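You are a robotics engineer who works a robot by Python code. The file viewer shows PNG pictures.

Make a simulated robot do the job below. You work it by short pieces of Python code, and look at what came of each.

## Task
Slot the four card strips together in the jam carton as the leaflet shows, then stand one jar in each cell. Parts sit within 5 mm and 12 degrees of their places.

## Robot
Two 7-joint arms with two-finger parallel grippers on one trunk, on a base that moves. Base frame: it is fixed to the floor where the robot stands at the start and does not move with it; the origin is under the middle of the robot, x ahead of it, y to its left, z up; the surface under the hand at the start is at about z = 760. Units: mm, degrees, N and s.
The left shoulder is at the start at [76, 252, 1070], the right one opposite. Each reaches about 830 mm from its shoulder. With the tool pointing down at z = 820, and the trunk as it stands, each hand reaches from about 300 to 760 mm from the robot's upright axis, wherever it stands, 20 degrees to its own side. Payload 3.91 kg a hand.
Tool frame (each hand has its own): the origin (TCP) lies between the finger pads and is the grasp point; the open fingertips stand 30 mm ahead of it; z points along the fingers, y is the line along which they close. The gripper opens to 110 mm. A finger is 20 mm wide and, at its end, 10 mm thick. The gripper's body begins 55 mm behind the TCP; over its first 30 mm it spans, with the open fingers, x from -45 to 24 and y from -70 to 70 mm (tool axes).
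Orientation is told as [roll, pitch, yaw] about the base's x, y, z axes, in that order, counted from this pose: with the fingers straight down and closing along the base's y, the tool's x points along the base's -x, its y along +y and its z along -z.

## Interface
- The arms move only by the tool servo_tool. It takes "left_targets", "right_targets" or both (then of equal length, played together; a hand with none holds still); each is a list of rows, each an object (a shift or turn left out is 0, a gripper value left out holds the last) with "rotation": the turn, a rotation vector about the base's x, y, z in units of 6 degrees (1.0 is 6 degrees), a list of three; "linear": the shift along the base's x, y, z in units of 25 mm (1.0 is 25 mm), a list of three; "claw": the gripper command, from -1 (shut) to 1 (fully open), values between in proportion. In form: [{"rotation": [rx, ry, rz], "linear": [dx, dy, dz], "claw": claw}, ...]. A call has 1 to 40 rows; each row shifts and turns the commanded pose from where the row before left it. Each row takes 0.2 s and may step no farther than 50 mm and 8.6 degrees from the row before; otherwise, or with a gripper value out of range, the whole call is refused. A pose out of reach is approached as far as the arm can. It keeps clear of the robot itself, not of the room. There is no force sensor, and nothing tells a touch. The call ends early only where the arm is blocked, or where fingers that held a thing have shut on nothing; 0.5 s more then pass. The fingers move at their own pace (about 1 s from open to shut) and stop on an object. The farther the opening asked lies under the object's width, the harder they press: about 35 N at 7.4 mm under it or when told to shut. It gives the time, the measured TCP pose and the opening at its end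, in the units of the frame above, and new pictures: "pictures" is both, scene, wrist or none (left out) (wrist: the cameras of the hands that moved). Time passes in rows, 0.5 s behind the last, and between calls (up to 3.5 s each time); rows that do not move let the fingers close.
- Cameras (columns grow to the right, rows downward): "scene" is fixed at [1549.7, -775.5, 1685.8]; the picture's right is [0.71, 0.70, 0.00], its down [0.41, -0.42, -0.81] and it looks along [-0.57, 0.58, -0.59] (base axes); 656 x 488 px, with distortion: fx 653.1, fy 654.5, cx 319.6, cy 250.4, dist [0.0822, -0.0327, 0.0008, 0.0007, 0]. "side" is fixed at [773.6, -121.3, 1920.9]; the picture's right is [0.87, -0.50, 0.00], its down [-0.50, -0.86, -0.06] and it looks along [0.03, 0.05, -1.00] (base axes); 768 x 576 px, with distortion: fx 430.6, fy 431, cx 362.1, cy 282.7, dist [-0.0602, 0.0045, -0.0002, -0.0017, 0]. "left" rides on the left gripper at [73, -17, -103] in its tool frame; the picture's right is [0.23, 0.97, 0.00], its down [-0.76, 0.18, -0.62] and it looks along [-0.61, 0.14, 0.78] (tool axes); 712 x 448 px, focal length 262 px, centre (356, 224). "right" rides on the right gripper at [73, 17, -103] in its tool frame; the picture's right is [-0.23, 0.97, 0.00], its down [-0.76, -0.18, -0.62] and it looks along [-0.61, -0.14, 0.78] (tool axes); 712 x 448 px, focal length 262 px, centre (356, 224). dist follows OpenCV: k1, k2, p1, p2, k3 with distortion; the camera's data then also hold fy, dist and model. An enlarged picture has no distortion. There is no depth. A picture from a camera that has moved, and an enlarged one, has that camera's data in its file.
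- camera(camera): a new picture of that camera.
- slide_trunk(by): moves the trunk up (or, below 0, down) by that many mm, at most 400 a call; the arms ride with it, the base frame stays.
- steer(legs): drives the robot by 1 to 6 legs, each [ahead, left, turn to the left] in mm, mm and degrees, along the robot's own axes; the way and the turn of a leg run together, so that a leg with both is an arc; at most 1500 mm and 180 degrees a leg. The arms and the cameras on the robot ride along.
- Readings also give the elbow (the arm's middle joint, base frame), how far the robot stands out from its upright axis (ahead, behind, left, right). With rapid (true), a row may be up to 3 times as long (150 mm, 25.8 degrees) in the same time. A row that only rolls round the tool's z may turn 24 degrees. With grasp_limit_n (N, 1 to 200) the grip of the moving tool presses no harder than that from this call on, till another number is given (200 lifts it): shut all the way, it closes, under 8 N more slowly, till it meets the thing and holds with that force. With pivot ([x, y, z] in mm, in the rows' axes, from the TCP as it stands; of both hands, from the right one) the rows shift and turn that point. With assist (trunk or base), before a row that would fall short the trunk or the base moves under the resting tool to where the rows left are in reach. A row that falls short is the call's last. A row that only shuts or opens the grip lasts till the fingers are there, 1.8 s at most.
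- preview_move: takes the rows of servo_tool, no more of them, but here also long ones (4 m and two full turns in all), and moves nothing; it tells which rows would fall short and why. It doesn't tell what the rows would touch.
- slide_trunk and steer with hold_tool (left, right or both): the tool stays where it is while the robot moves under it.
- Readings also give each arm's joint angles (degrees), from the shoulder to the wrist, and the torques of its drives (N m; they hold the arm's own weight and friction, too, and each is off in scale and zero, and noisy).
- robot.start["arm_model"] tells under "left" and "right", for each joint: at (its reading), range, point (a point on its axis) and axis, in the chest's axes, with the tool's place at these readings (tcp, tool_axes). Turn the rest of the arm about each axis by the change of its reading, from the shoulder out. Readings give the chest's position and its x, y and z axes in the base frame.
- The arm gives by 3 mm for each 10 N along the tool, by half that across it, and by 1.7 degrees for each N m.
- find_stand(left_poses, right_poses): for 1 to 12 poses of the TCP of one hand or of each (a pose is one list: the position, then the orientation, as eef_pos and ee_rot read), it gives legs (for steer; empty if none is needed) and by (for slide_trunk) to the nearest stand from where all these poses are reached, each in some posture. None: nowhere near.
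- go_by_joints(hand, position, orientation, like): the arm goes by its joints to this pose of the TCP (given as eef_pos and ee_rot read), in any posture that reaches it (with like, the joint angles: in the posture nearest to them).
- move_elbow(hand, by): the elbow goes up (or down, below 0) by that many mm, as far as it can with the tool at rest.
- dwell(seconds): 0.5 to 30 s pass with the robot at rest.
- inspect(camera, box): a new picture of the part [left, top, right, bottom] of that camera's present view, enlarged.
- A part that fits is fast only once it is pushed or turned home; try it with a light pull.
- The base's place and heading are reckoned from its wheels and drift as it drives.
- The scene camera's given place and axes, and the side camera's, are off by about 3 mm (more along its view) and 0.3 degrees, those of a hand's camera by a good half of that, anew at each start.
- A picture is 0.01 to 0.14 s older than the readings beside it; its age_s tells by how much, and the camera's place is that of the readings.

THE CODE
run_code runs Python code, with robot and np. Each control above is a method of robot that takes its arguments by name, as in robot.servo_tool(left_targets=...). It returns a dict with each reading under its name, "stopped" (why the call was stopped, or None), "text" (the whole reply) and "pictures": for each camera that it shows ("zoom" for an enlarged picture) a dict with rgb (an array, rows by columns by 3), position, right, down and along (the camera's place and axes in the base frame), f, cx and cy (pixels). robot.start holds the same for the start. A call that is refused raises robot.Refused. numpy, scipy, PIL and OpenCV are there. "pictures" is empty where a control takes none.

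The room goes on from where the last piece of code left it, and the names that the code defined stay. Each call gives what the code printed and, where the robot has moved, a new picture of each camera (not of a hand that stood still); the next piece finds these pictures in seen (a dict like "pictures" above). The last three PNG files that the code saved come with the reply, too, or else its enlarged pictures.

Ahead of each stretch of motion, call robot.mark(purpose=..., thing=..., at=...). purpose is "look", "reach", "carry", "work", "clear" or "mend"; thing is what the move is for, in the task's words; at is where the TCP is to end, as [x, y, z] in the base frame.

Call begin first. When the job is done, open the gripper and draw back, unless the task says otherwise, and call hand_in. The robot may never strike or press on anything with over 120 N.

Request:
begin()

```text
The code runs in /workdir/runs/start0.
t: 0.0
left_eef_pos: [524.2, 199.3, 1076.2]
left_ee_rot: [0.0, -0.1, 0.0]
left_gripper_width: 110.0
left_joint angles: [132.1, 35.2, -70.4, 90.6, -80.4, 115.2, -120.9]
left_joint torques: [14.35, -1.01, 11.78, 0.33, -0.14, 0.04, 0.0]
left_elbow: [358.1, 421.4, 1130.8]
right_eef_pos: [353.3, -95.3, 1122.1]
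right_ee_rot: [0.1, -0.1, -0.1]
right_gripper_width: 110.2
right_joint angles: [137.5, 24.6, -60.5, 113.7, -59.9, 115.2, -80.2]
right_joint torques: [17.42, 0.68, 4.27, -5.14, 0.03, -0.05, -0.19]
right_elbow: [374.1, -368.1, 1169.0]
trunk travel left (down, up): [-333.0, 181.0]
robot x, y, heading: [-1.3, -1.3, -0.1]
stands out: [576.0, 310.0, 497.0, 439.0]
chest position: [59.1, 1.0, 1080.2]
chest axes: [[0.8499, 0.0, -0.5269], [0.0, 1.0, 0.0], [0.5269, 0.0, 0.8499]]
at 0 s; pictures: scene, right, left, side
```

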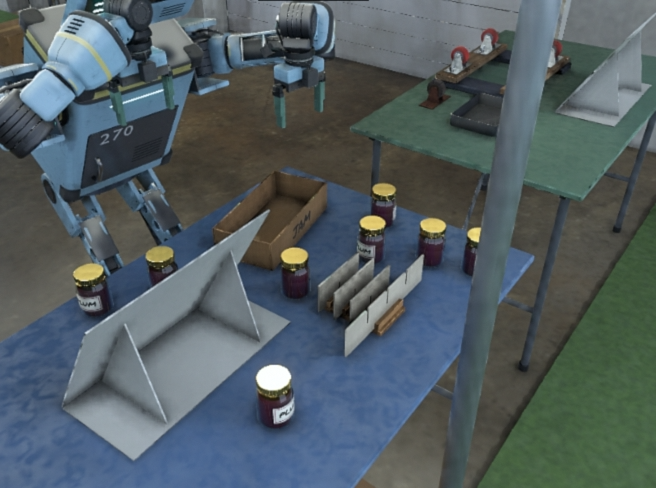

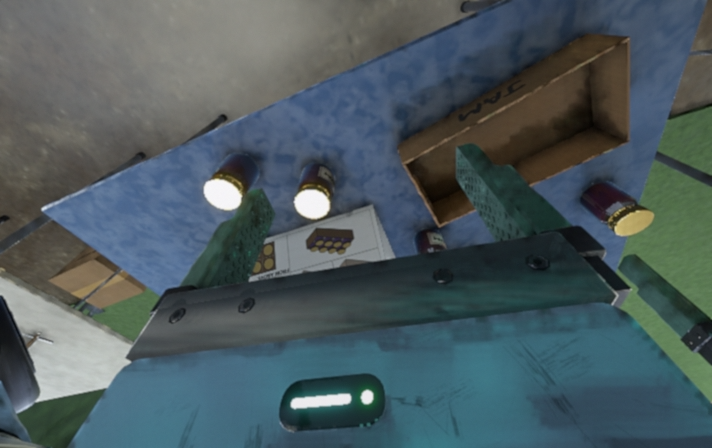

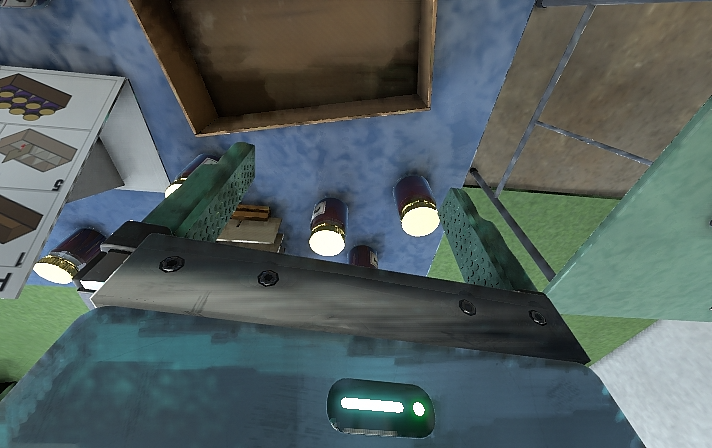

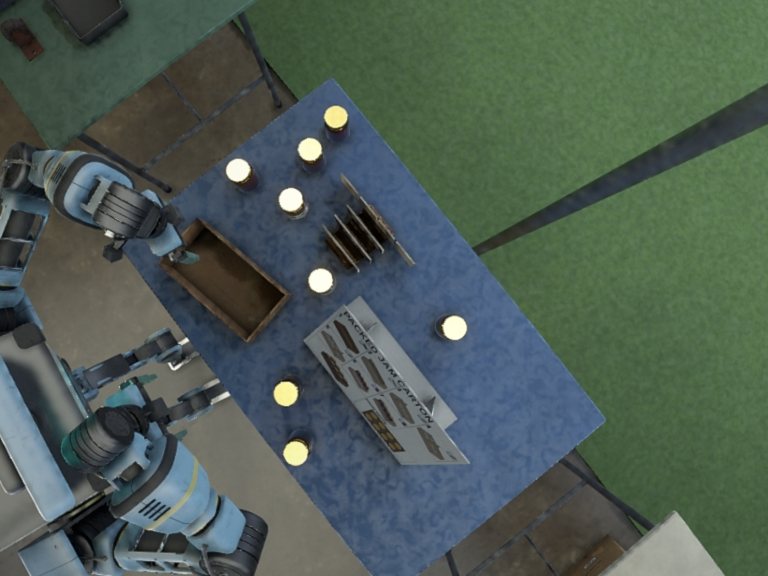

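```python
from PIL import Image
import cv2
print(robot.start.keys())
def save(p,name):
    Image.fromarray(p['rgb']).save(name)
r=robot.inspect(camera="side",box=[290,285,480,475]); z=r['pictures']['zoom']; print({k:v for k,v in z.items() if k!='rgb'}, z['rgb'].shape); save(z,'a.png')
r=robot.inspect(camera="side",box=[305,165,425,285]); z=r['pictures']['zoom']; save(z,'b.png')
r=robot.inspect(camera="scene",box=[300,235,440,365]); z=r['pictures']['zoom']; save(z,'c.png')
print(robot.start['arm_model'])
```

```text
dict_keys(['stopped', 'text', 't', 'left_eef_pos', 'left_ee_rot', 'left_gripper_width', 'left_joint angles', 'left_joint torques', 'left_elbow', 'right_eef_pos', 'right_ee_rot', 'right_gripper_width', 'right_joint angles', 'right_joint torques', 'right_elbow', 'trunk travel left (down, up)', 'robot x, y, heading', 'stands out', 'chest position', 'chest axes', 'pictures', 'arm_model'])
{'position': array([ 773.6, -121.3, 1920.9]), 'right': array([ 0.8663, -0.4995,  0.    ]), 'down': array([-0.4986, -0.8648, -0.0594]), 'along': array([ 0.0296,  0.0514, -0.9982]), 'f': 1282.8, 'cx': 313.3, 'cy': -6.8, 'age_s': 0.132} (576, 768, 3)
{'left': {'at': [132.09, 35.16, -70.4, 90.63, -80.42, 115.16, -120.89], 'range': [[-66.0, 170.0], [-23.0, 147.0], [-147.0, 147.0], [2.0, 144.0], [-164.0, 164.0], [-115.0, 115.0], [-172.0, 172.0]], 'point': [[20.0, 182.0, 0.0], [20.0, 252.0, 0.0], [80.6, 309.5, 54.7], [227.2, 420.6, 200.7], [262.3, 361.3, 277.0], [298.1, 199.1, 403.7], [327.1, 199.1, 357.0]], 'axis': [[0.0, -1.0, 0.0], [-0.6703, 0.0, 0.7421], [-0.6067, -0.5759, -0.548], [0.7748, -0.2742, -0.5696], [-0.1711, 0.7764, -0.6065], [0.729, 0.5139, 0.4521], [-0.5271, 0.0001, 0.8498]], 'slides': [False, False, False, False, False, False, False], 'tcp': [398.2, 199.1, 242.2], 'tool_axes':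 [[-0.8498, -0.0005, -0.5271], [-0.0004, 1.0, -0.0004], [0.5271, -0.0001, -0.8498]]}, 'right': {'at': [137.46, 24.58, -60.52, 113.73, -59.9, 115.16, -80.17], 'range': [[-66.0, 170.0], [-23.0, 147.0], [-147.0, 147.0], [2.0, 144.0], [-164.0, 164.0], [-115.0, 115.0], [-172.0, 172.0]], 'point': [[20.0, -182.0, 0.0], [20.0, -252.0, 0.0], [81.4, -293.5, 66.9], [221.1, -366.7, 241.0], [201.6, -280.8, 294.1], [127.4, -94.5, 352.4], [156.4, -94.5, 305.7]], 'axis': [[0.0, -1.0, 0.0], [0.7368, 0.0, -0.6761], [0.6149, -0.4159, 0.6701], [-0.7798, -0.4475, 0.4378], [-0.3552, 0.8921, 0.2792], [-0.8371, -0.1707, -0.5198], [0.5276, -0.0006, -0.8495]], 'slides': [False, False, False, False, False, False, False], 'tcp': [227.7, -94.6, 191.0], 'tool_axes': [[-0.8495, 0.0001, -0.5276], [0.0004, 1.0, -0.0005], [0.5276, -0.0006, -0.8495]]}}
at 0 s; pictures: a.png, b.png, c.png
```

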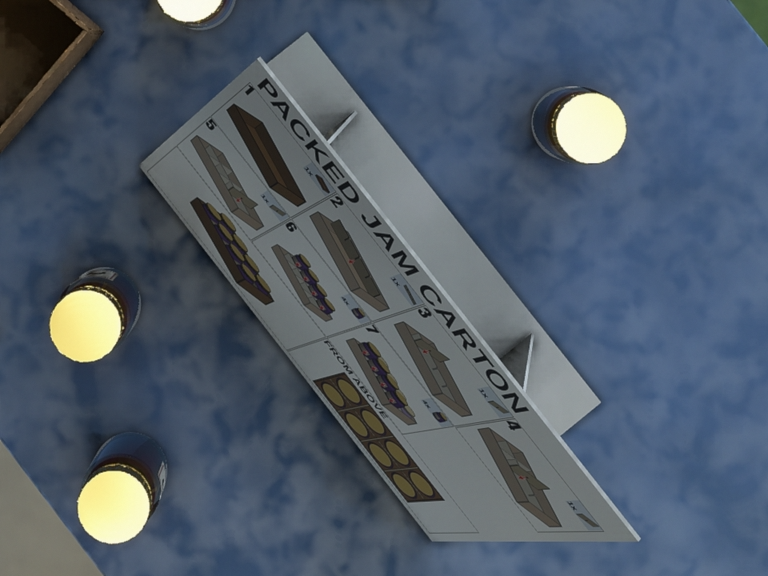

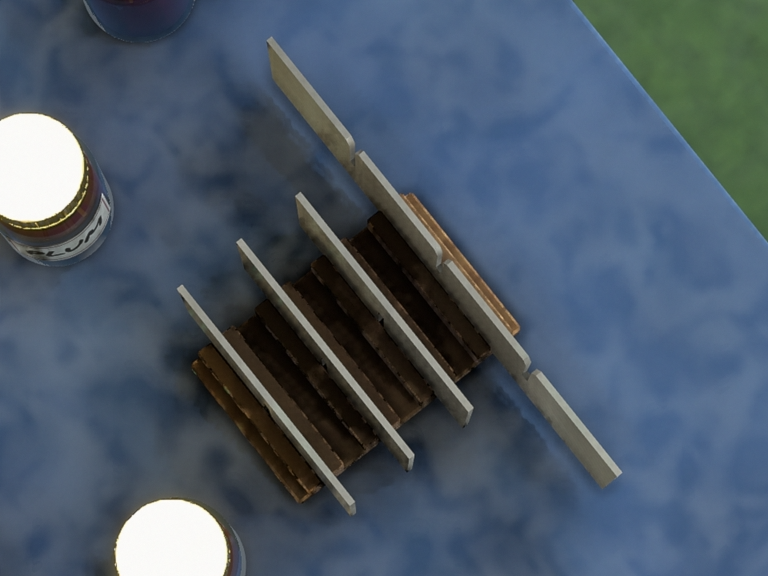

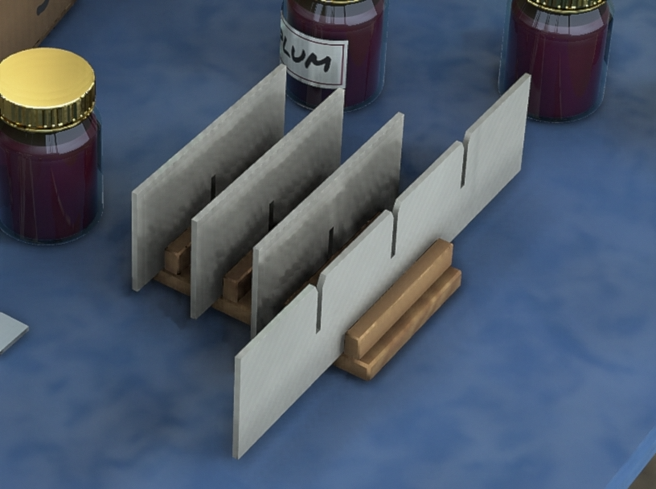

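```python
def ray(p,u,v):
    d=p['along']+p['right']*(u-p['cx'])/p['f']+p['down']*(v-p['cy'])/p.get('fy',p['f'])
    return d/np.linalg.norm(d)
def hit(p,u,v,z):
    d=ray(p,u,v); return p['position']+d*(z-p['position'][2])/d[2]
def proj(p,X):
    X=np.asarray(X,float)-p['position']
    a=X@p['along']
    return np.stack([p['cx']+p['f']*(X@p['right'])/a, p['cy']+p.get('fy',p['f'])*(X@p['down'])/a],-1)
def zoom(cam,box):
    return robot.inspect(camera=cam,box=[int(b) for b in box])['pictures']['zoom']
def tri(obs):
    A=np.zeros((3,3));b=np.zeros(3)
    for p,u,v in obs:
        d=ray(p,u,v);M=np.eye(3)-np.outer(d,d);A+=M;b+=M@p['position']
    X=np.linalg.solve(A,b)
    res=[np.linalg.norm(np.cross(X-p['position'],ray(p,u,v))) for p,u,v in obs]
    return X,res
z0=zoom('side',[290,285,480,475])
src=np.float32([[259,59],[637,541],[432,540],[141,164]])
W,H=1600,1000
Hm=cv2.getPerspectiveTransform(np.float32([[0,0],[W,0],[W,H],[0,H]]),src)
uu,vv=np.meshgrid(np.arange(W),np.arange(H))
pts=cv2.perspectiveTransform(np.stack([uu,vv],-1).reshape(-1,1,2).astype(np.float32),Hm).reshape(H,W,2)
D=z0['along']+z0['right']*((pts[...,0:1]-z0['cx'])/z0['f'])+z0['down']*((pts[...,1:2]-z0['cy'])/z0['f'])
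P=z0['position']+D*1000
out=np.zeros((H,W,3),np.uint8)
for box in ([295,295,405,378],[320,340,430,423],[365,385,475,468],[340,365,450,448]):
    z=zoom('side',box)
    m=proj(z,P).astype(np.float32)
    im=cv2.remap(z['rgb'],m[...,0],m[...,1],cv2.INTER_CUBIC)
    ok=(m[...,0]>2)&(m[...,0]<765)&(m[...,1]>2)&(m[...,1]<573)
    out[ok]=im[ok]
out=np.clip(out.astype(float)*1.8,0,255).astype(np.uint8)
Image.fromarray(out).save('a.png')
save(zoom('left',[0,60,180,310]),'b.png')
save(zoom('right',[240,190,410,290]),'c.png')
print({k:v for k,v in robot.start['pictures']['side'].items() if k!='rgb'})
```

```text
{'position': array([ 773.6, -121.3, 1920.9]), 'right': array([ 0.8663, -0.4995,  0.    ]), 'down': array([-0.4986, -0.8648, -0.0594]), 'along': array([ 0.0296,  0.0514, -0.9982]), 'f': 430.6, 'cx': 362.1, 'cy': 282.7, 'fy': 431.0, 'dist': array([-0.0602,  0.0045, -0.0002, -0.0017,  0.    ]), 'model': 'radial', 'age_s': 0.132}
at 0 s; pictures: a.png, b.png, c.png
```

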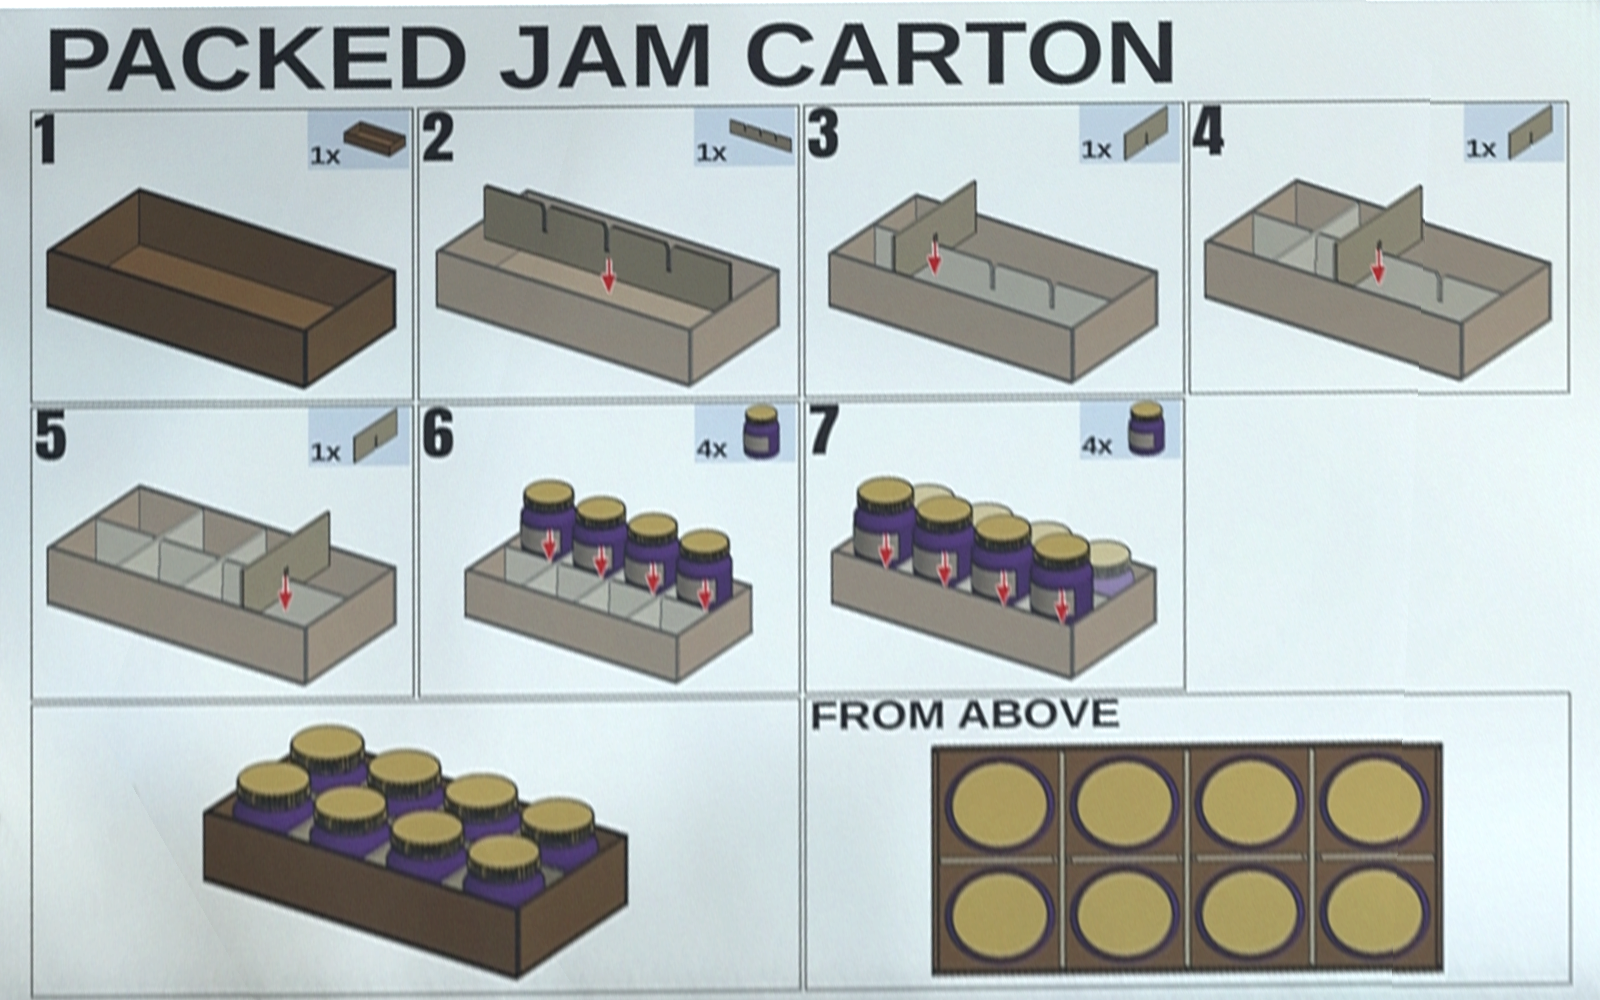

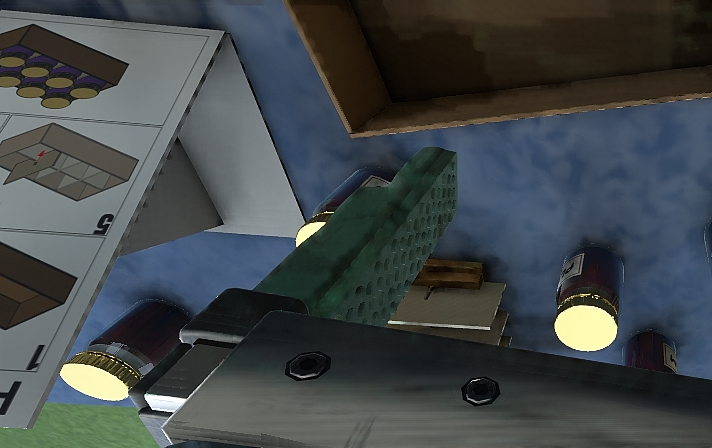

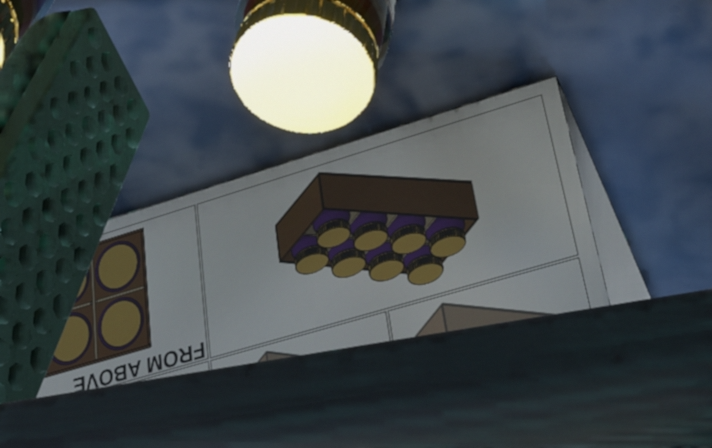

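```python
zc_side=zoom('side',[150,210,300,350]); save(zc_side,'a.png')
zc_scene=zoom('scene',[205,160,340,280]); save(zc_scene,'b.png')
zc_right=zoom('right',[380,20,650,240]); save(zc_right,'c.png')
zc_left=zoom('left',[120,0,450,150])
```

```text
at 0 s; pictures: a.png, b.png, c.png
```

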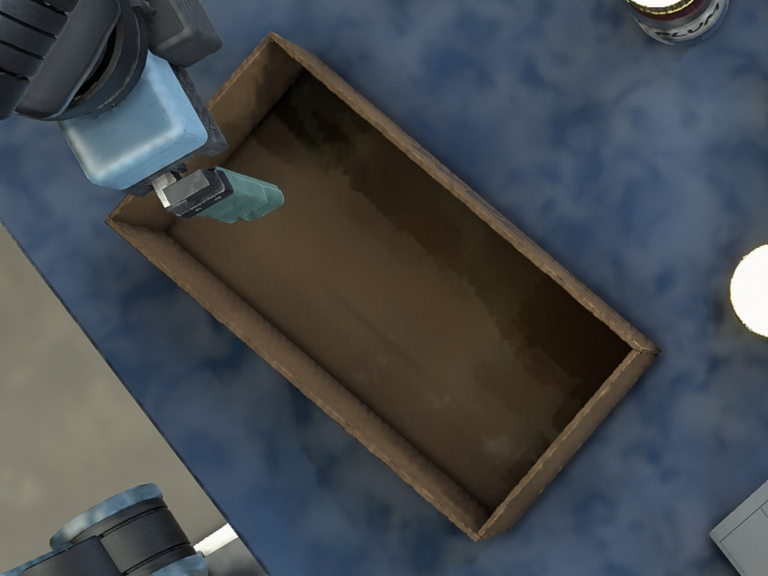

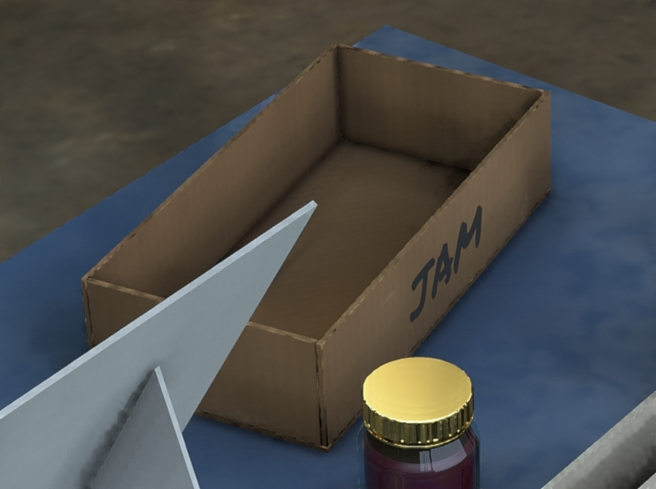

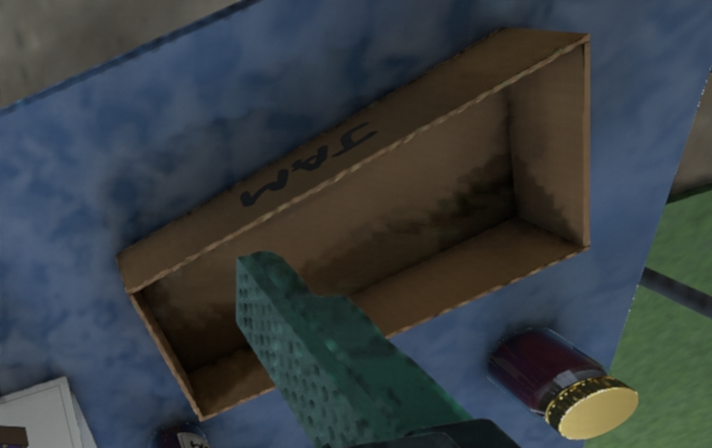

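```python
np.set_printoptions(precision=1,suppress=True,linewidth=150)
save(zc_left,'a.png')
C={}
C['nearL']=[(zc_side,106,221),(zc_scene,335,43),(zc_right,590,34)]
C['farL']=[(zc_side,273,32),(zc_scene,551,91),(zc_right,590,249)]
C['farR']=[(zc_side,660,351),(zc_scene,322,345),(zc_right,200,421)]
C['nearR']=[(zc_side,477,542),(zc_scene,81,278),(zc_right,125,290)]
for k,o in C.items():
    print(k,*tri(o)); print('  ',tri(o[:2]))
zs_side=zoom('side',[305,165,425,285]); zs_scene=zoom('scene',[300,235,440,365])
S={'longL':[(zs_side,270,39),(zs_scene,528,74)],'longR':[(zs_side,619,475),(zs_scene,237,358)],
's3L':[(zs_side,299,194),(zs_scene,402,113)],'s3R':[(zs_side,470,409),(zs_scene,255,250)],
's2L':[(zs_side,240,240),(zs_scene,342,88)],'s2R':[(zs_side,411,456),(zs_scene,194,221)],
's1L':[(zs_side,180,286),(zs_scene,284,64)],'s1R':[(zs_side,352,504),(zs_scene,135,192)]}
for k,o in S.items(): print(k,*tri(o))
```

```text
nearL [375.1 244.7 826.4] [np.float64(3.982382935238221), np.float64(3.17796613875983), np.float64(4.150499845388479)]
   (array([372.7, 245. , 821.9]), [np.float64(2.5908078536805514), np.float64(2.590807853680482)])
farL [523.4 296.7 828.7] [np.float64(3.329788024575944), np.float64(2.9316361675557028), np.float64(4.339049027341535)]
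   (array([522.1, 296.8, 824.6]), [np.float64(1.9062447650865664), np.float64(1.9062447650868761)])
farR [632.4   2.3 828.4] [np.float64(6.53613622971016), np.float64(1.6343982766282072), np.float64(5.486272724288291)]
   (array([636.7,  -3.2, 835.2]), [np.float64(1.8617963939037343), np.float64(1.861796393903703)])
nearR [479.3 -47.6 827. ] [np.float64(3.2094397054403094), np.float64(1.9243304575500182), np.float64(1.5107652328099006)]
   (array([479.2, -48.4, 826.9]), [np.float64(2.531226221002465), np.float64(2.5312262210023238)])
longL [901.4 207.5 833.5] [np.float64(0.6963152854384392), np.float64(0.6963152854382595)]
longR [944.7 -89.6 835.1] [np.float64(0.7305094896755537), np.float64(0.7305094896755548)]
s3L [873.1 126.6 833.8] [np.float64(0.9847121295550262), np.float64(0.9847121295551011)]
s3R [893.9 -19.8 833.3] [np.float64(0.3943226238731891), np.float64(0.394322623873135)]
s2L [833.3 120.6 833.9] [np.float64(0.924484046161009), np.float64(0.9244840461609073)]
s2R [854.3 -25.6 833.6] [np.float64(0.7686324469557864), np.float64(0.7686324469557377)]
s1L [793.3 115.2 833.4] [np.float64(0.978545422397824), np.float64(0.9785454223978056)]
s1R [814.8 -31.7 834.6] [np.float64(1.4566453340944963), np.float64(1.456645334094417)]
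at 0 s; pictures: a.png
```

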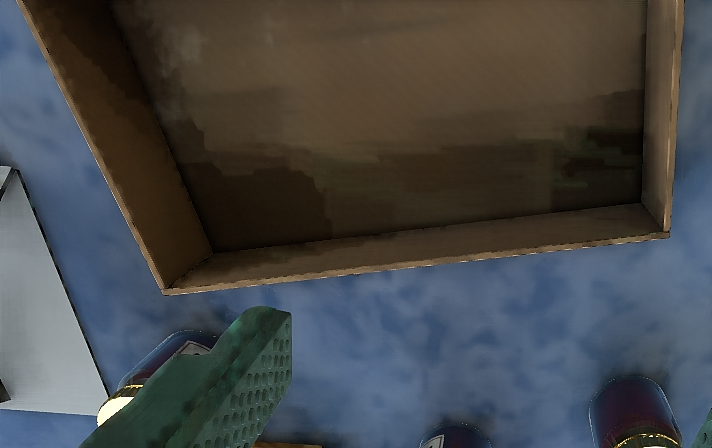

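```python
SP=robot.start['pictures']
def projd(p,X):
    X=np.asarray(X,float)-p['position']; a=X@p['along']; x=(X@p['right'])/a; y=(X@p['down'])/a
    if 'dist' in p:
        k1,k2,p1,p2,k3=p['dist']; r2=x*x+y*y; k=1+k1*r2+k2*r2*r2
        x,y=x*k+2*p1*x*y+p2*(r2+2*x*x), y*k+p1*(r2+2*y*y)+2*p2*x*y
    return np.array([p['cx']+p['f']*x,p['cy']+p.get('fy',p['f'])*y])
def und(p,u,v):
    if 'dist' not in p: return u,v
    K=np.array([[p['f'],0,p['cx']],[0,p['fy'],p['cy']],[0,0,1]])
    q=cv2.undistortPoints(np.array([[[u,v]]],float),K,np.array(p['dist']),P=K)[0,0]; return q[0],q[1]
J0={'A':((238.5,170),(384,190)),'B':((291,200),(372,223)),'C':((310,150.5),(432,226)),'D':((336,117),(478,235)),'E':((320.5,280),(295,256)),'F':((454,327),(274,378)),'G':((286,393),(160,255)),'H':((295.5,452),(89,273))}
JP={}
for k,(a,b) in J0.items():
    X,res=tri([(SP['side'],*und(SP['side'],*a)),(SP['scene'],*und(SP['scene'],*b))]); JP[k]=X; print(k,X,np.round(res,1))
for uv in [(332,79),(606,421),(128,258),(370,572)]:
    print(hit(SP['side'],*und(SP['side'],*uv),760))
save(zoom('side',[0,240,330,576]),'a.png')
save(zoom('scene',[0,100,300,340]),'b.png')
save(zoom('right',[0,0,712,260]),'c.png')
```

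```text
A [676.2 342.6 846.4] [0.7 0.7]
B [754.7 205.7 849.3] [0.7 0.7]
C [859.6 294.2 847.8] [0.6 0.6]
D [958.6 334.2 852. ] [2.2 2.2]
E [719.7  -7.5 849.2] [1.2 1.2]
F [ 948.6 -275.4  850.8] [0.5 0.5]
G [ 507.5 -207.1  847.8] [1.9 1.9]
H [ 456.1 -344.5  847.7] [1.9 1.9]
[1021.9  478.3  760. ]
[1196.2 -721.   760. ]
[283.8 319.2 760. ]
[ 441.  -742.1  760. ]
at 0 s; pictures: a.png, b.png, c.png
```

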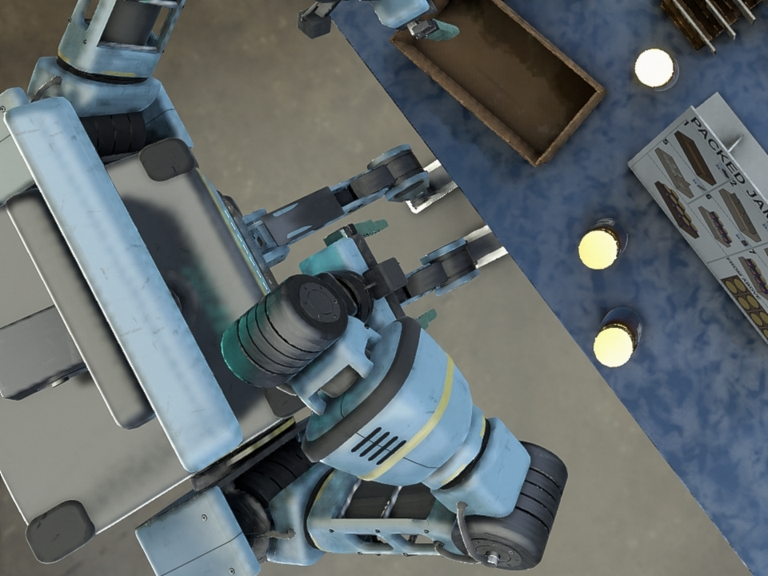

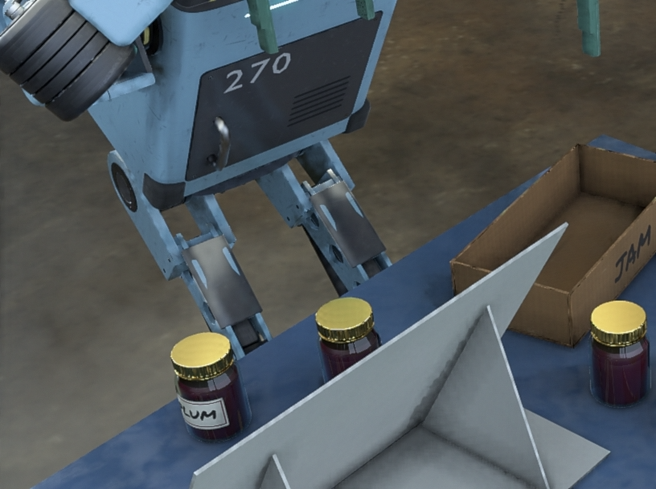

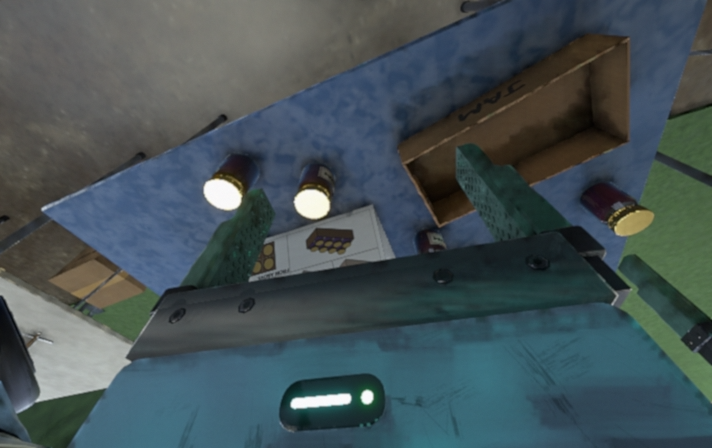

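```python
def T2(a,b): return tri([(SP['side'],*und(SP['side'],*a)),(SP['scene'],*und(SP['scene'],*b))])
print('leaf topL',tri([(z0,260,58),(SP['scene'],*und(SP['scene'],269,210))]))
print('leaf topR',tri([(z0,638,541),(SP['scene'],*und(SP['scene'],85,333))]))
print('leaf botL',hit(z0,141,164,762),'botR',hit(z0,432,540,762),'backL',hit(z0,307,33,762),'backR',hit(z0,601,403,762))
za=zoom('side',[0,240,330,576]); zb=zoom('scene',[0,100,300,340])
print('knee L',tri([(za,265,235),(zb,325,185)]))
print('trunk top corners?',hit(za,165,158,1000),hit(za,280,405,1000))
def fs(l=None,r=None):
    kw={}
    if l: kw['left_poses']=[list(map(float,x)) for x in l]
    if r: kw['right_poses']=[list(map(float,x)) for x in r]
    try:
        o=robot.find_stand(**kw); return o['text']
    except robot.Refused as e: return str(e)
print(fs(l=[[923,59,830,0,0,8.3]]))
print(fs(r=[[923,59,830,0,0,8.3]]))
print(fs(l=[[923,59,830,0,0,8.3+90]]))
print(fs(l=[[923,59,830,0,0,8.3-90]]))
print(fs(r=[[923,59,830,0,0,8.3+90]]))
print(fs(r=[[923,59,830,0,0,8.3-90]]))
print(fs(l=[[958,334,850,0,0,0]]))
print(fs(r=[[948,-275,850,0,0,0]]))
```

```text
leaf topL (array([ 745.6,  -95. , 1017.5]), [np.float64(0.8008266313653425), np.float64(0.8008266313653497)])
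leaf topR (array([ 806.1, -510.6, 1020.7]), [np.float64(1.6538060016358445), np.float64(1.653806001636034)])
leaf botL [ 597.2 -117.4  762. ] botR [ 657.2 -532.8  762. ] backL [785. -90. 762.] backR [ 847.2 -505.1  762. ]
knee L (array([-60.9, 105.9, 636.8]), [np.float64(5.975547865650327), np.float64(5.975547865650245)])
trunk top corners? [ 103.9  194.4 1000. ] [  87.2 -164.7 1000. ]
legs: [[225.0, -150.0, 0.0], [0.0, 0.0, -30.0]]
by: 0.0
legs: [[225.0, 0.0, 0.0], [0.0, 0.0, 60.0]]
by: 100.0
legs: [[225.0, -150.0, 0.0], [0.0, 0.0, -30.0]]
by: 0.0
legs: [[225.0, -150.0, 0.0], [0.0, 0.0, -30.0]]
by: 0.0
legs: [[225.0, 0.0, 0.0], [0.0, 0.0, 60.0]]
by: 100.0
legs: [[225.0, 0.0, 0.0], [0.0, 0.0, 60.0]]
by: 100.0
legs: [[300.0, -75.0, 0.0], [0.0, 0.0, -15.0]]
by: 100.0
legs: [[300.0, -75.0, 0.0], [0.0, 0.0, 15.0]]
by: 0.0
at 0 s; pictures: scene, side, 021_zoom.png, 022_zoom.png
```

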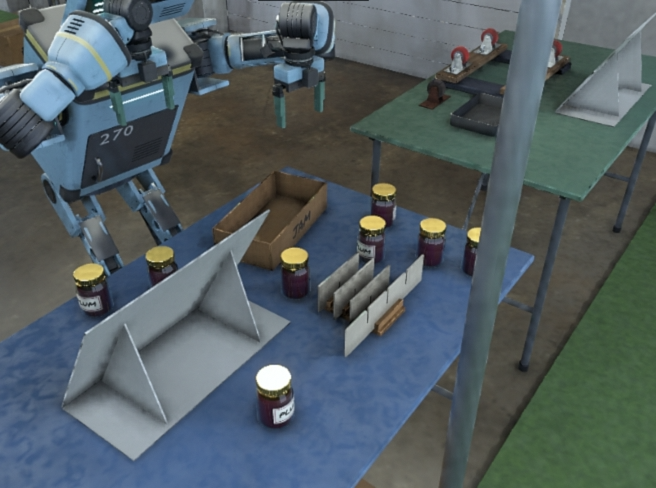

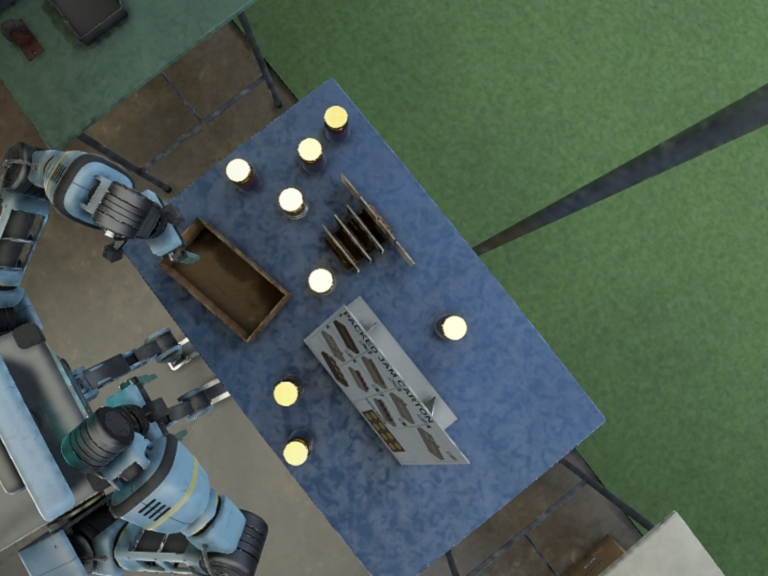

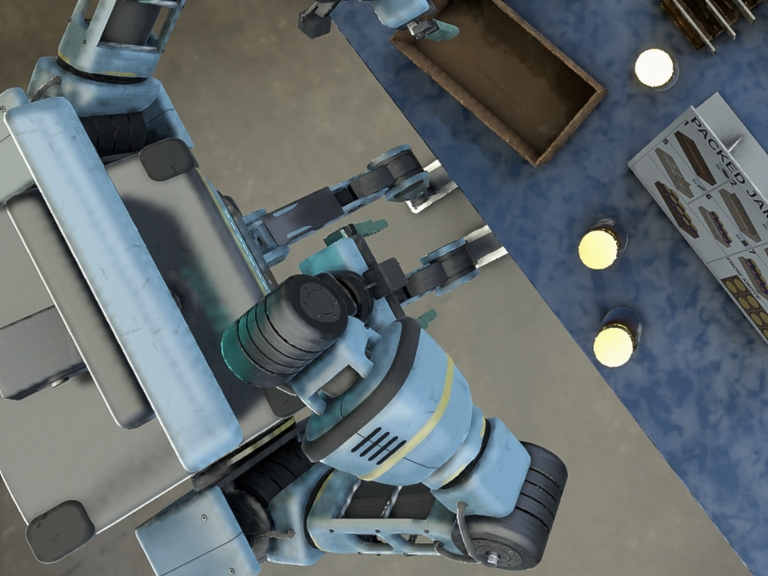

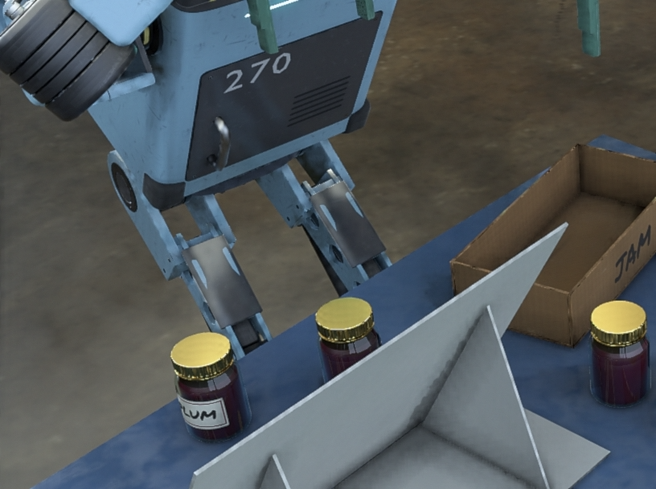

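```python
q1=zoom('scene',[335,280,405,360]); save(q1,'a.png')
q2=zoom('left',[200,190,300,260]); save(q2,'b.png')
q3=zoom('side',[350,200,420,270]); save(q3,'c.png')
print(q1['f'],q2['f'],q3['f'])
```

```text
4009.6 1679.9 3529.4
at 0 s; pictures: a.png, b.png, c.png
```

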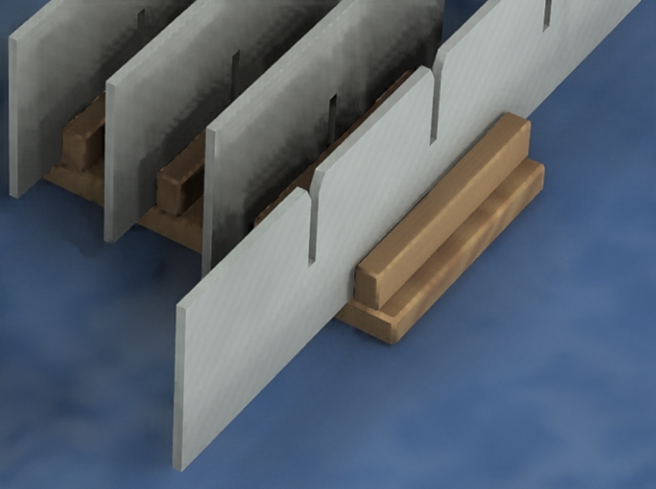

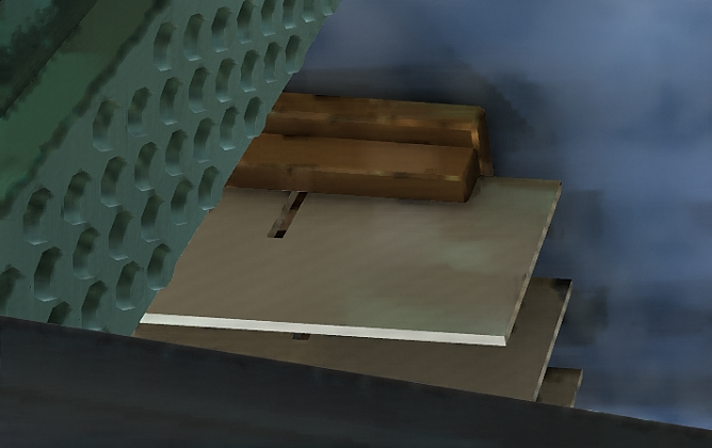

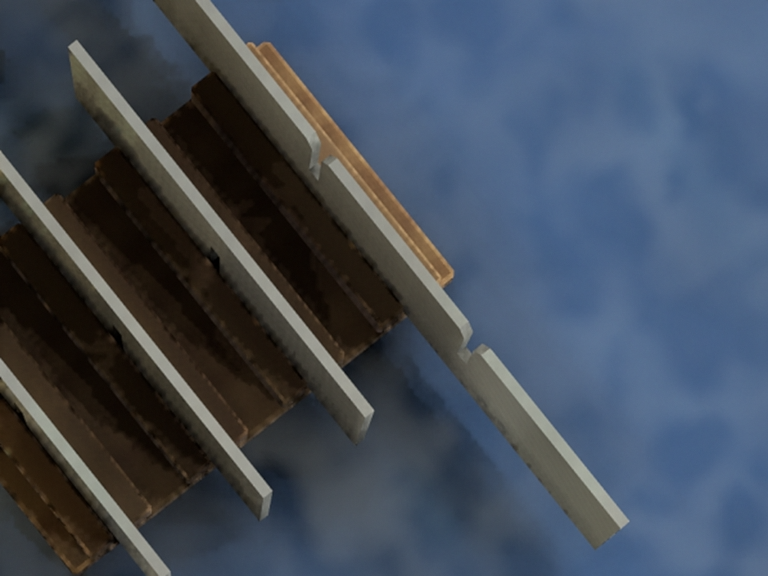

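```python
def rect(p,O,e1,e2,r1,r2,s=4,grid=10,gain=1.0):
    O=np.array(O,float);e1=np.array(e1,float);e2=np.array(e2,float)
    a=np.arange(r1[0],r1[1],1/s); b=np.arange(r2[1],r2[0],-1/s)
    A,B=np.meshgrid(a,b); P=O+A[...,None]*e1+B[...,None]*e2
    m=proj(p,P).astype(np.float32)
    im=cv2.remap(p['rgb'],m[...,0],m[...,1],cv2.INTER_CUBIC)
    im=np.clip(im*gain,0,255).astype(np.uint8)
    if grid:
        ov=im.copy()
        for g in np.arange(np.ceil(r1[0]/grid)*grid,r1[1],grid):
            x=int(round((g-r1[0])*s)); cv2.line(ov,(x,0),(x,im.shape[0]),(255,0,0) if g==0 else (255,255,0),1)
        for g in np.arange(np.ceil(r2[0]/grid)*grid,r2[1],grid):
            y=int(round((r2[1]-g)*s)); cv2.line(ov,(0,y),(im.shape[1],y),(255,0,0) if g==0 else (255,255,0),1)
        im=cv2.addWeighted(im,0.7,ov,0.3,0)
        for g in np.arange(np.ceil(r1[0]/grid)*grid,r1[1],grid):
            cv2.putText(im,'%g'%g,(int((g-r1[0])*s)+2,12),0,0.4,(255,255,255),1)
        for g in np.arange(np.ceil(r2[0]/grid)*grid,r2[1],grid):
            cv2.putText(im,'%g'%g,(2,int((r2[1]-g)*s)-2),0,0.4,(255,255,255),1)
    return im
def ax(deg):
    t=np.radians(deg); return np.array([np.cos(t),np.sin(t),0]),np.array([-np.sin(t),np.cos(t),0])
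Z=np.array([0,0,1.])
n,l=ax(8.3)
Lc=np.array([923.05,58.95,834])
Image.fromarray(rect(zs_scene,Lc+2*n,l,Z,(-160,160),(-85,15),s=5)).save('a.png')
Image.fromarray(rect(zs_side,Lc,-l,n,(-160,160),(-150,30),s=5)).save('b.png')
n2,l2=ax(19.8)
Image.fromarray(rect(zc_side,[503,123,828],-l2,n2,(-175,175),(-95,95),s=4.5,gain=1.8)).save('c.png')
```

```text
at 0 s; pictures: a.png, b.png, c.png
```

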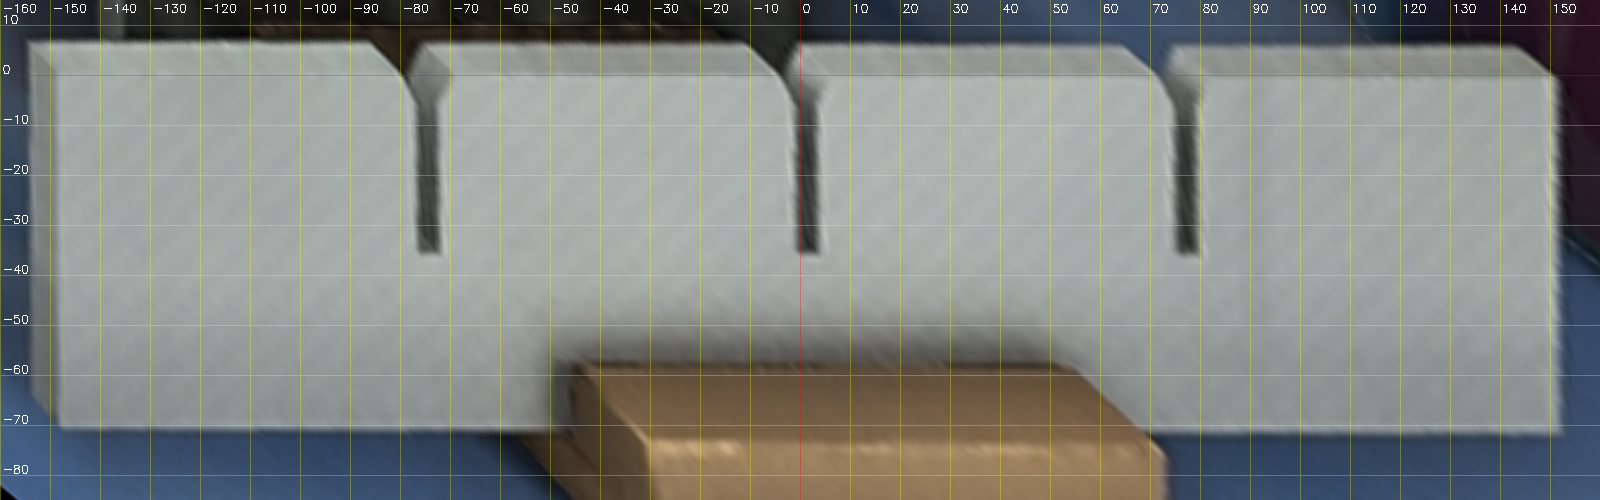

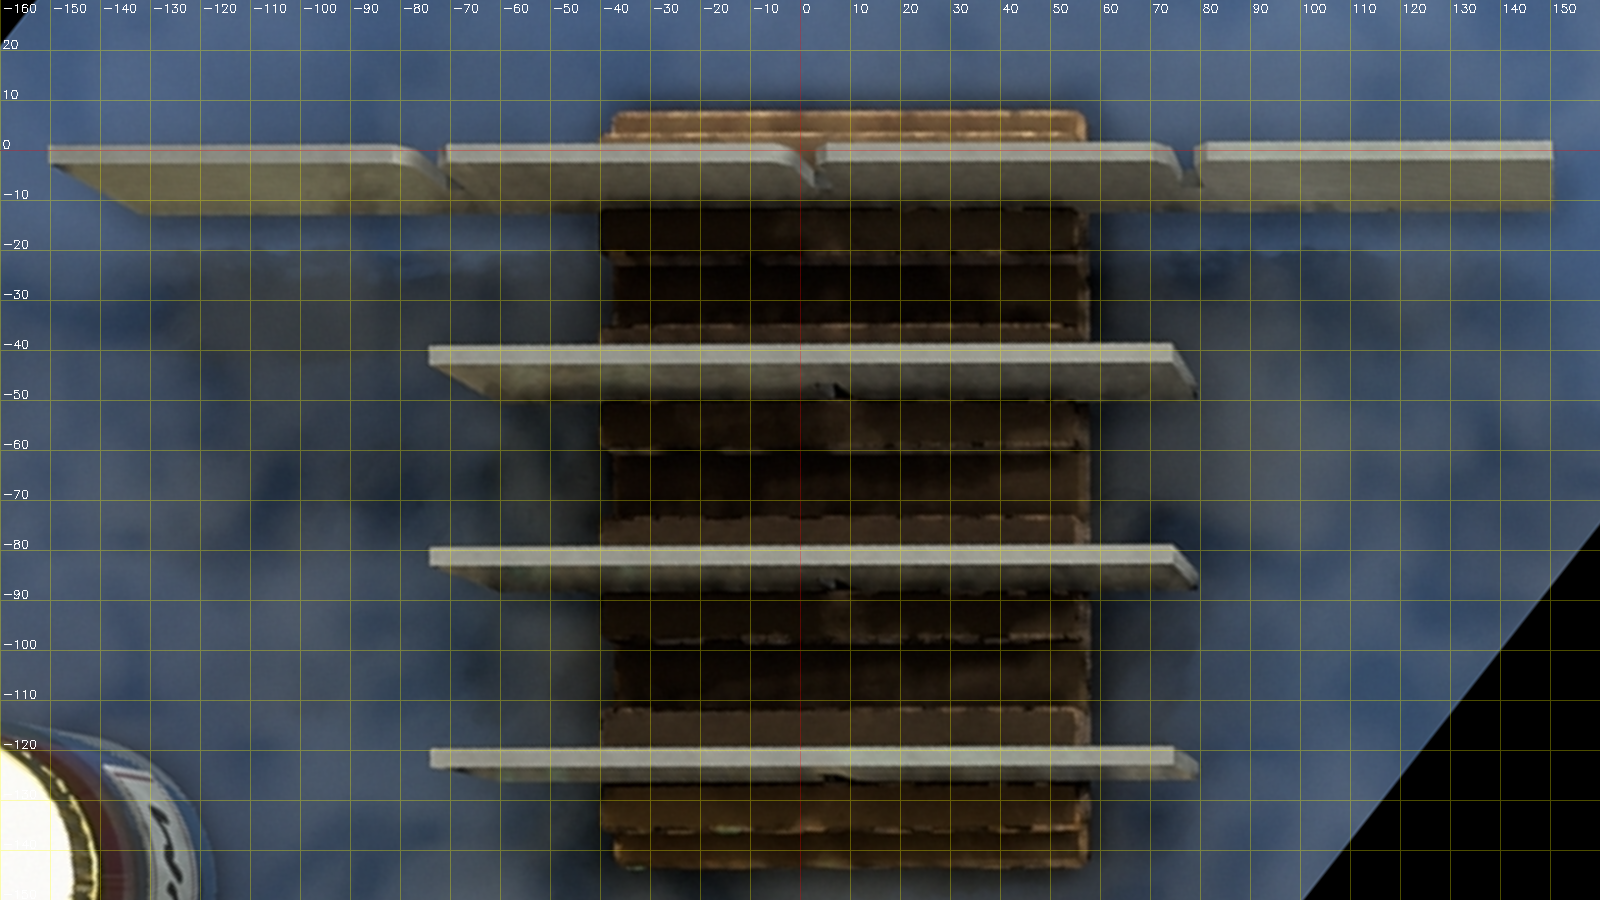

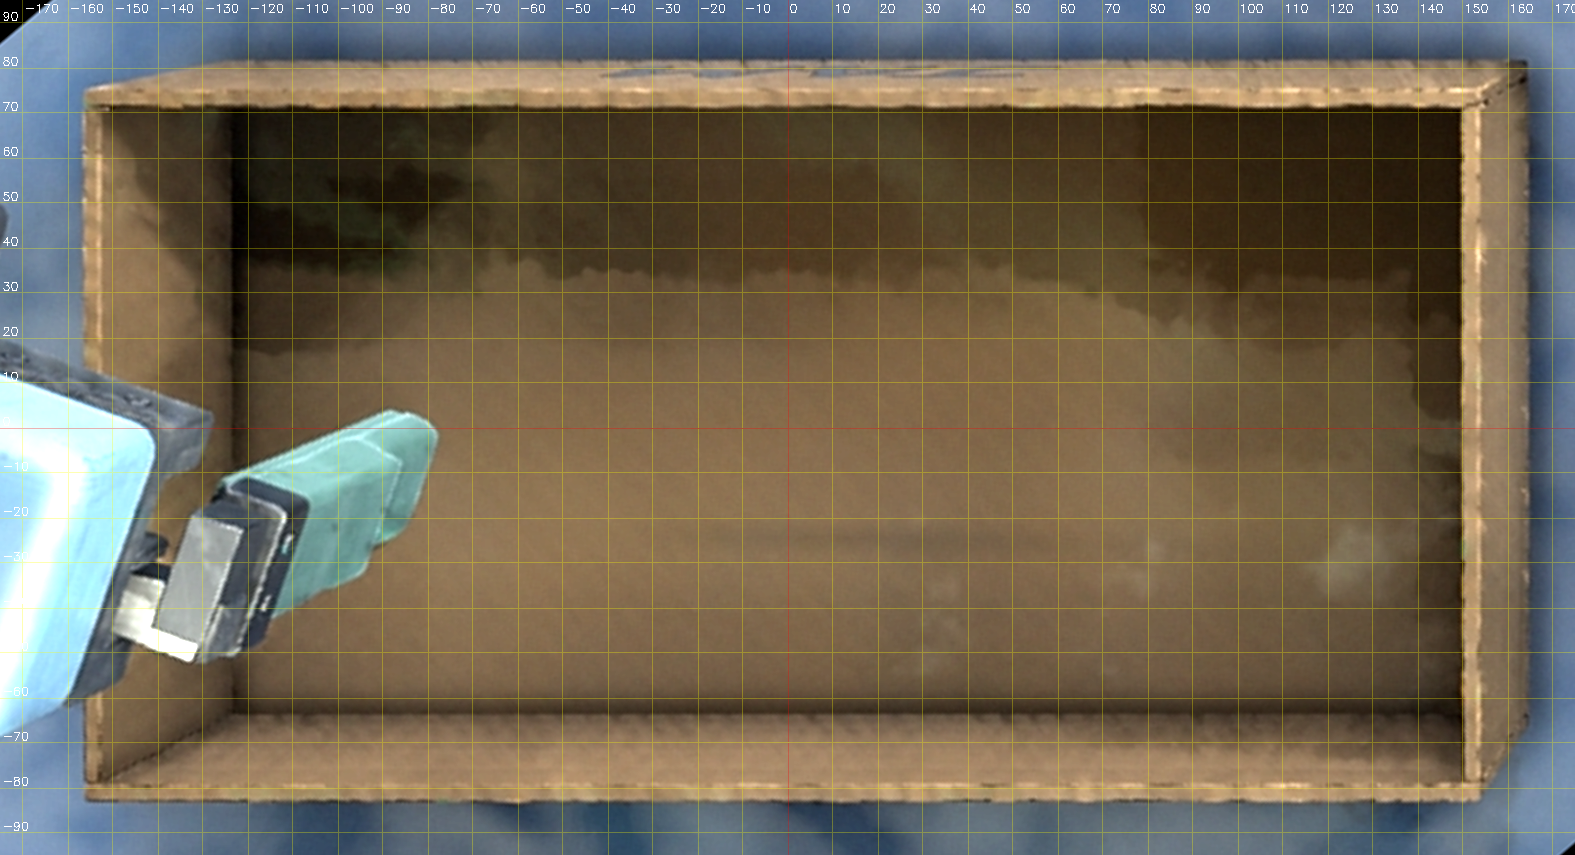

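```python
from scipy.spatial.transform import Rotation as Rot, Slerp
from scipy.optimize import least_squares
R0=np.diag([-1.,1,-1])
def RT(rpy): return Rot.from_euler('xyz',rpy,degrees=True).as_matrix()@R0
def RPY(R): return Rot.from_matrix(R@R0.T).as_euler('xyz',degrees=True)
def Rz(d): return Rot.from_euler('z',d,degrees=True).as_matrix()
last=robot.start
def cur(h): return np.array(last[h+'_eef_pos'],float),RT(last[h+'_ee_rot'])
def longrows(p,R,wps):
    rows=[]
    for q,Q in wps:
        rv=Rot.from_matrix(Q@R.T).as_rotvec(degrees=True)
        rows.append({'linear':list((np.array(q)-p)/25),'rotation':list(rv/6)}); p,R=np.array(q,float),Q
    return rows
def prev(h,wps,stand=None):
    # stand: hypothetical base pose; targets are mapped to the present base pose
    p,R=cur(h); w=[]
    b=last['robot x, y, heading']
    for q,o in wps:
        Q=RT(o) if np.ndim(o)==1 else (RT([0,0,o]) if np.ndim(o)==0 else o); q=np.array(q,float)
        if stand is not None:
            M=Rz(b[2]-stand[2]); q=M@(q-[stand[0],stand[1],0])+[b[0],b[1],0]; Q=M@Q
        w.append((q,Q))
    try: return robot.preview_move(**{h+'_targets':longrows(p,R,w)})
    except robot.Refused as e: return {'text':'REF '+str(e)}
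seq=[([917,96,930],98.3),([917,96,835],98.3),([917,96,930],98.3),([490,159,930],109.8),([490,159,830],109.8),([490,159,900],109.8),([804,42,900],98.3),([804,42,835],98.3),([804,42,930],98.3),([477,195,930],19.8),([477,195,830],19.8),([529,52,830],19.8),([529,52,930],19.8)]
o=prev('left',seq,(240,0,0)); print(o)
for st in [(200,0,0),(220,-100,0),(240,-150,0),(240,-250,0),(260,-300,8)]:
    print(st,prev('left',seq,st)['text'])
```

```text
{'stopped': None, 'text': 'left hand would fall short: row 4, 5, 6, 7, 10, 11, 12 (row 4: joint 4 at its end (1 is at the shoulder); short by 56.0 mm and 1.0 degrees; another posture of the arm reaches the last pose; with assist the robot looks for a place from which the rows are in reach)', 'left hand would fall short': 'row 4, 5, 6, 7, 10, 11, 12 (row 4: joint 4 at its end (1 is at the shoulder); short by 56.0 mm and 1.0 degrees; another posture of the arm reaches the last pose; with assist the robot looks for a place from which the rows are in reach)', 'pictures': {}}
(200, 0, 0) left hand would fall short: row 1, 2, 3, 4, 5, 6, 10, 11, 12 (row 1: the arm is stretched; short by 26.0 mm and 9.0 degrees; another posture of the arm reaches the last pose; with assist the robot looks for a place from which the rows are in reach)
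(220, -100, 0) left hand would fall short: row 4, 5, 6, 7, 10, 11, 12, 13 (row 4: joint 4 at its end (1 is at the shoulder); short by 58.0 mm and 1.0 degrees; another posture of the arm reaches the last pose; with assist the robot looks for a place from which the rows are in reach)
(240, -150, 0) left hand would fall short: row 4, 5, 6, 7, 10, 11, 12, 13 (row 4: joint 4 at its end (1 is at the shoulder); short by 74.0 mm and 2.0 degrees; the last pose is in reach with the trunk moved by -150.0 mm; with assist the robot looks for a place from which the rows are in reach)
(240, -250, 0) left hand would fall short: row 4, 5, 6, 11, 12, 13 (row 4: joint 4 at its end (1 is at the shoulder); short by 25.0 mm and 1.0 degrees; the last pose is in reach with the trunk moved by -150.0 mm; with assist the robot looks for a place from which the rows are in reach)
(260, -300, 8) left hand would fall short: row 12, 13 (row 12: joint 4 at its end (1 is at the shoulder); short by 38.0 mm and 0.0 degrees; the last pose is in reach with the trunk moved by -50.0 mm; with assist the robot looks for a place from which the rows are in reach)
at 0 s; pictures: scene, side
```

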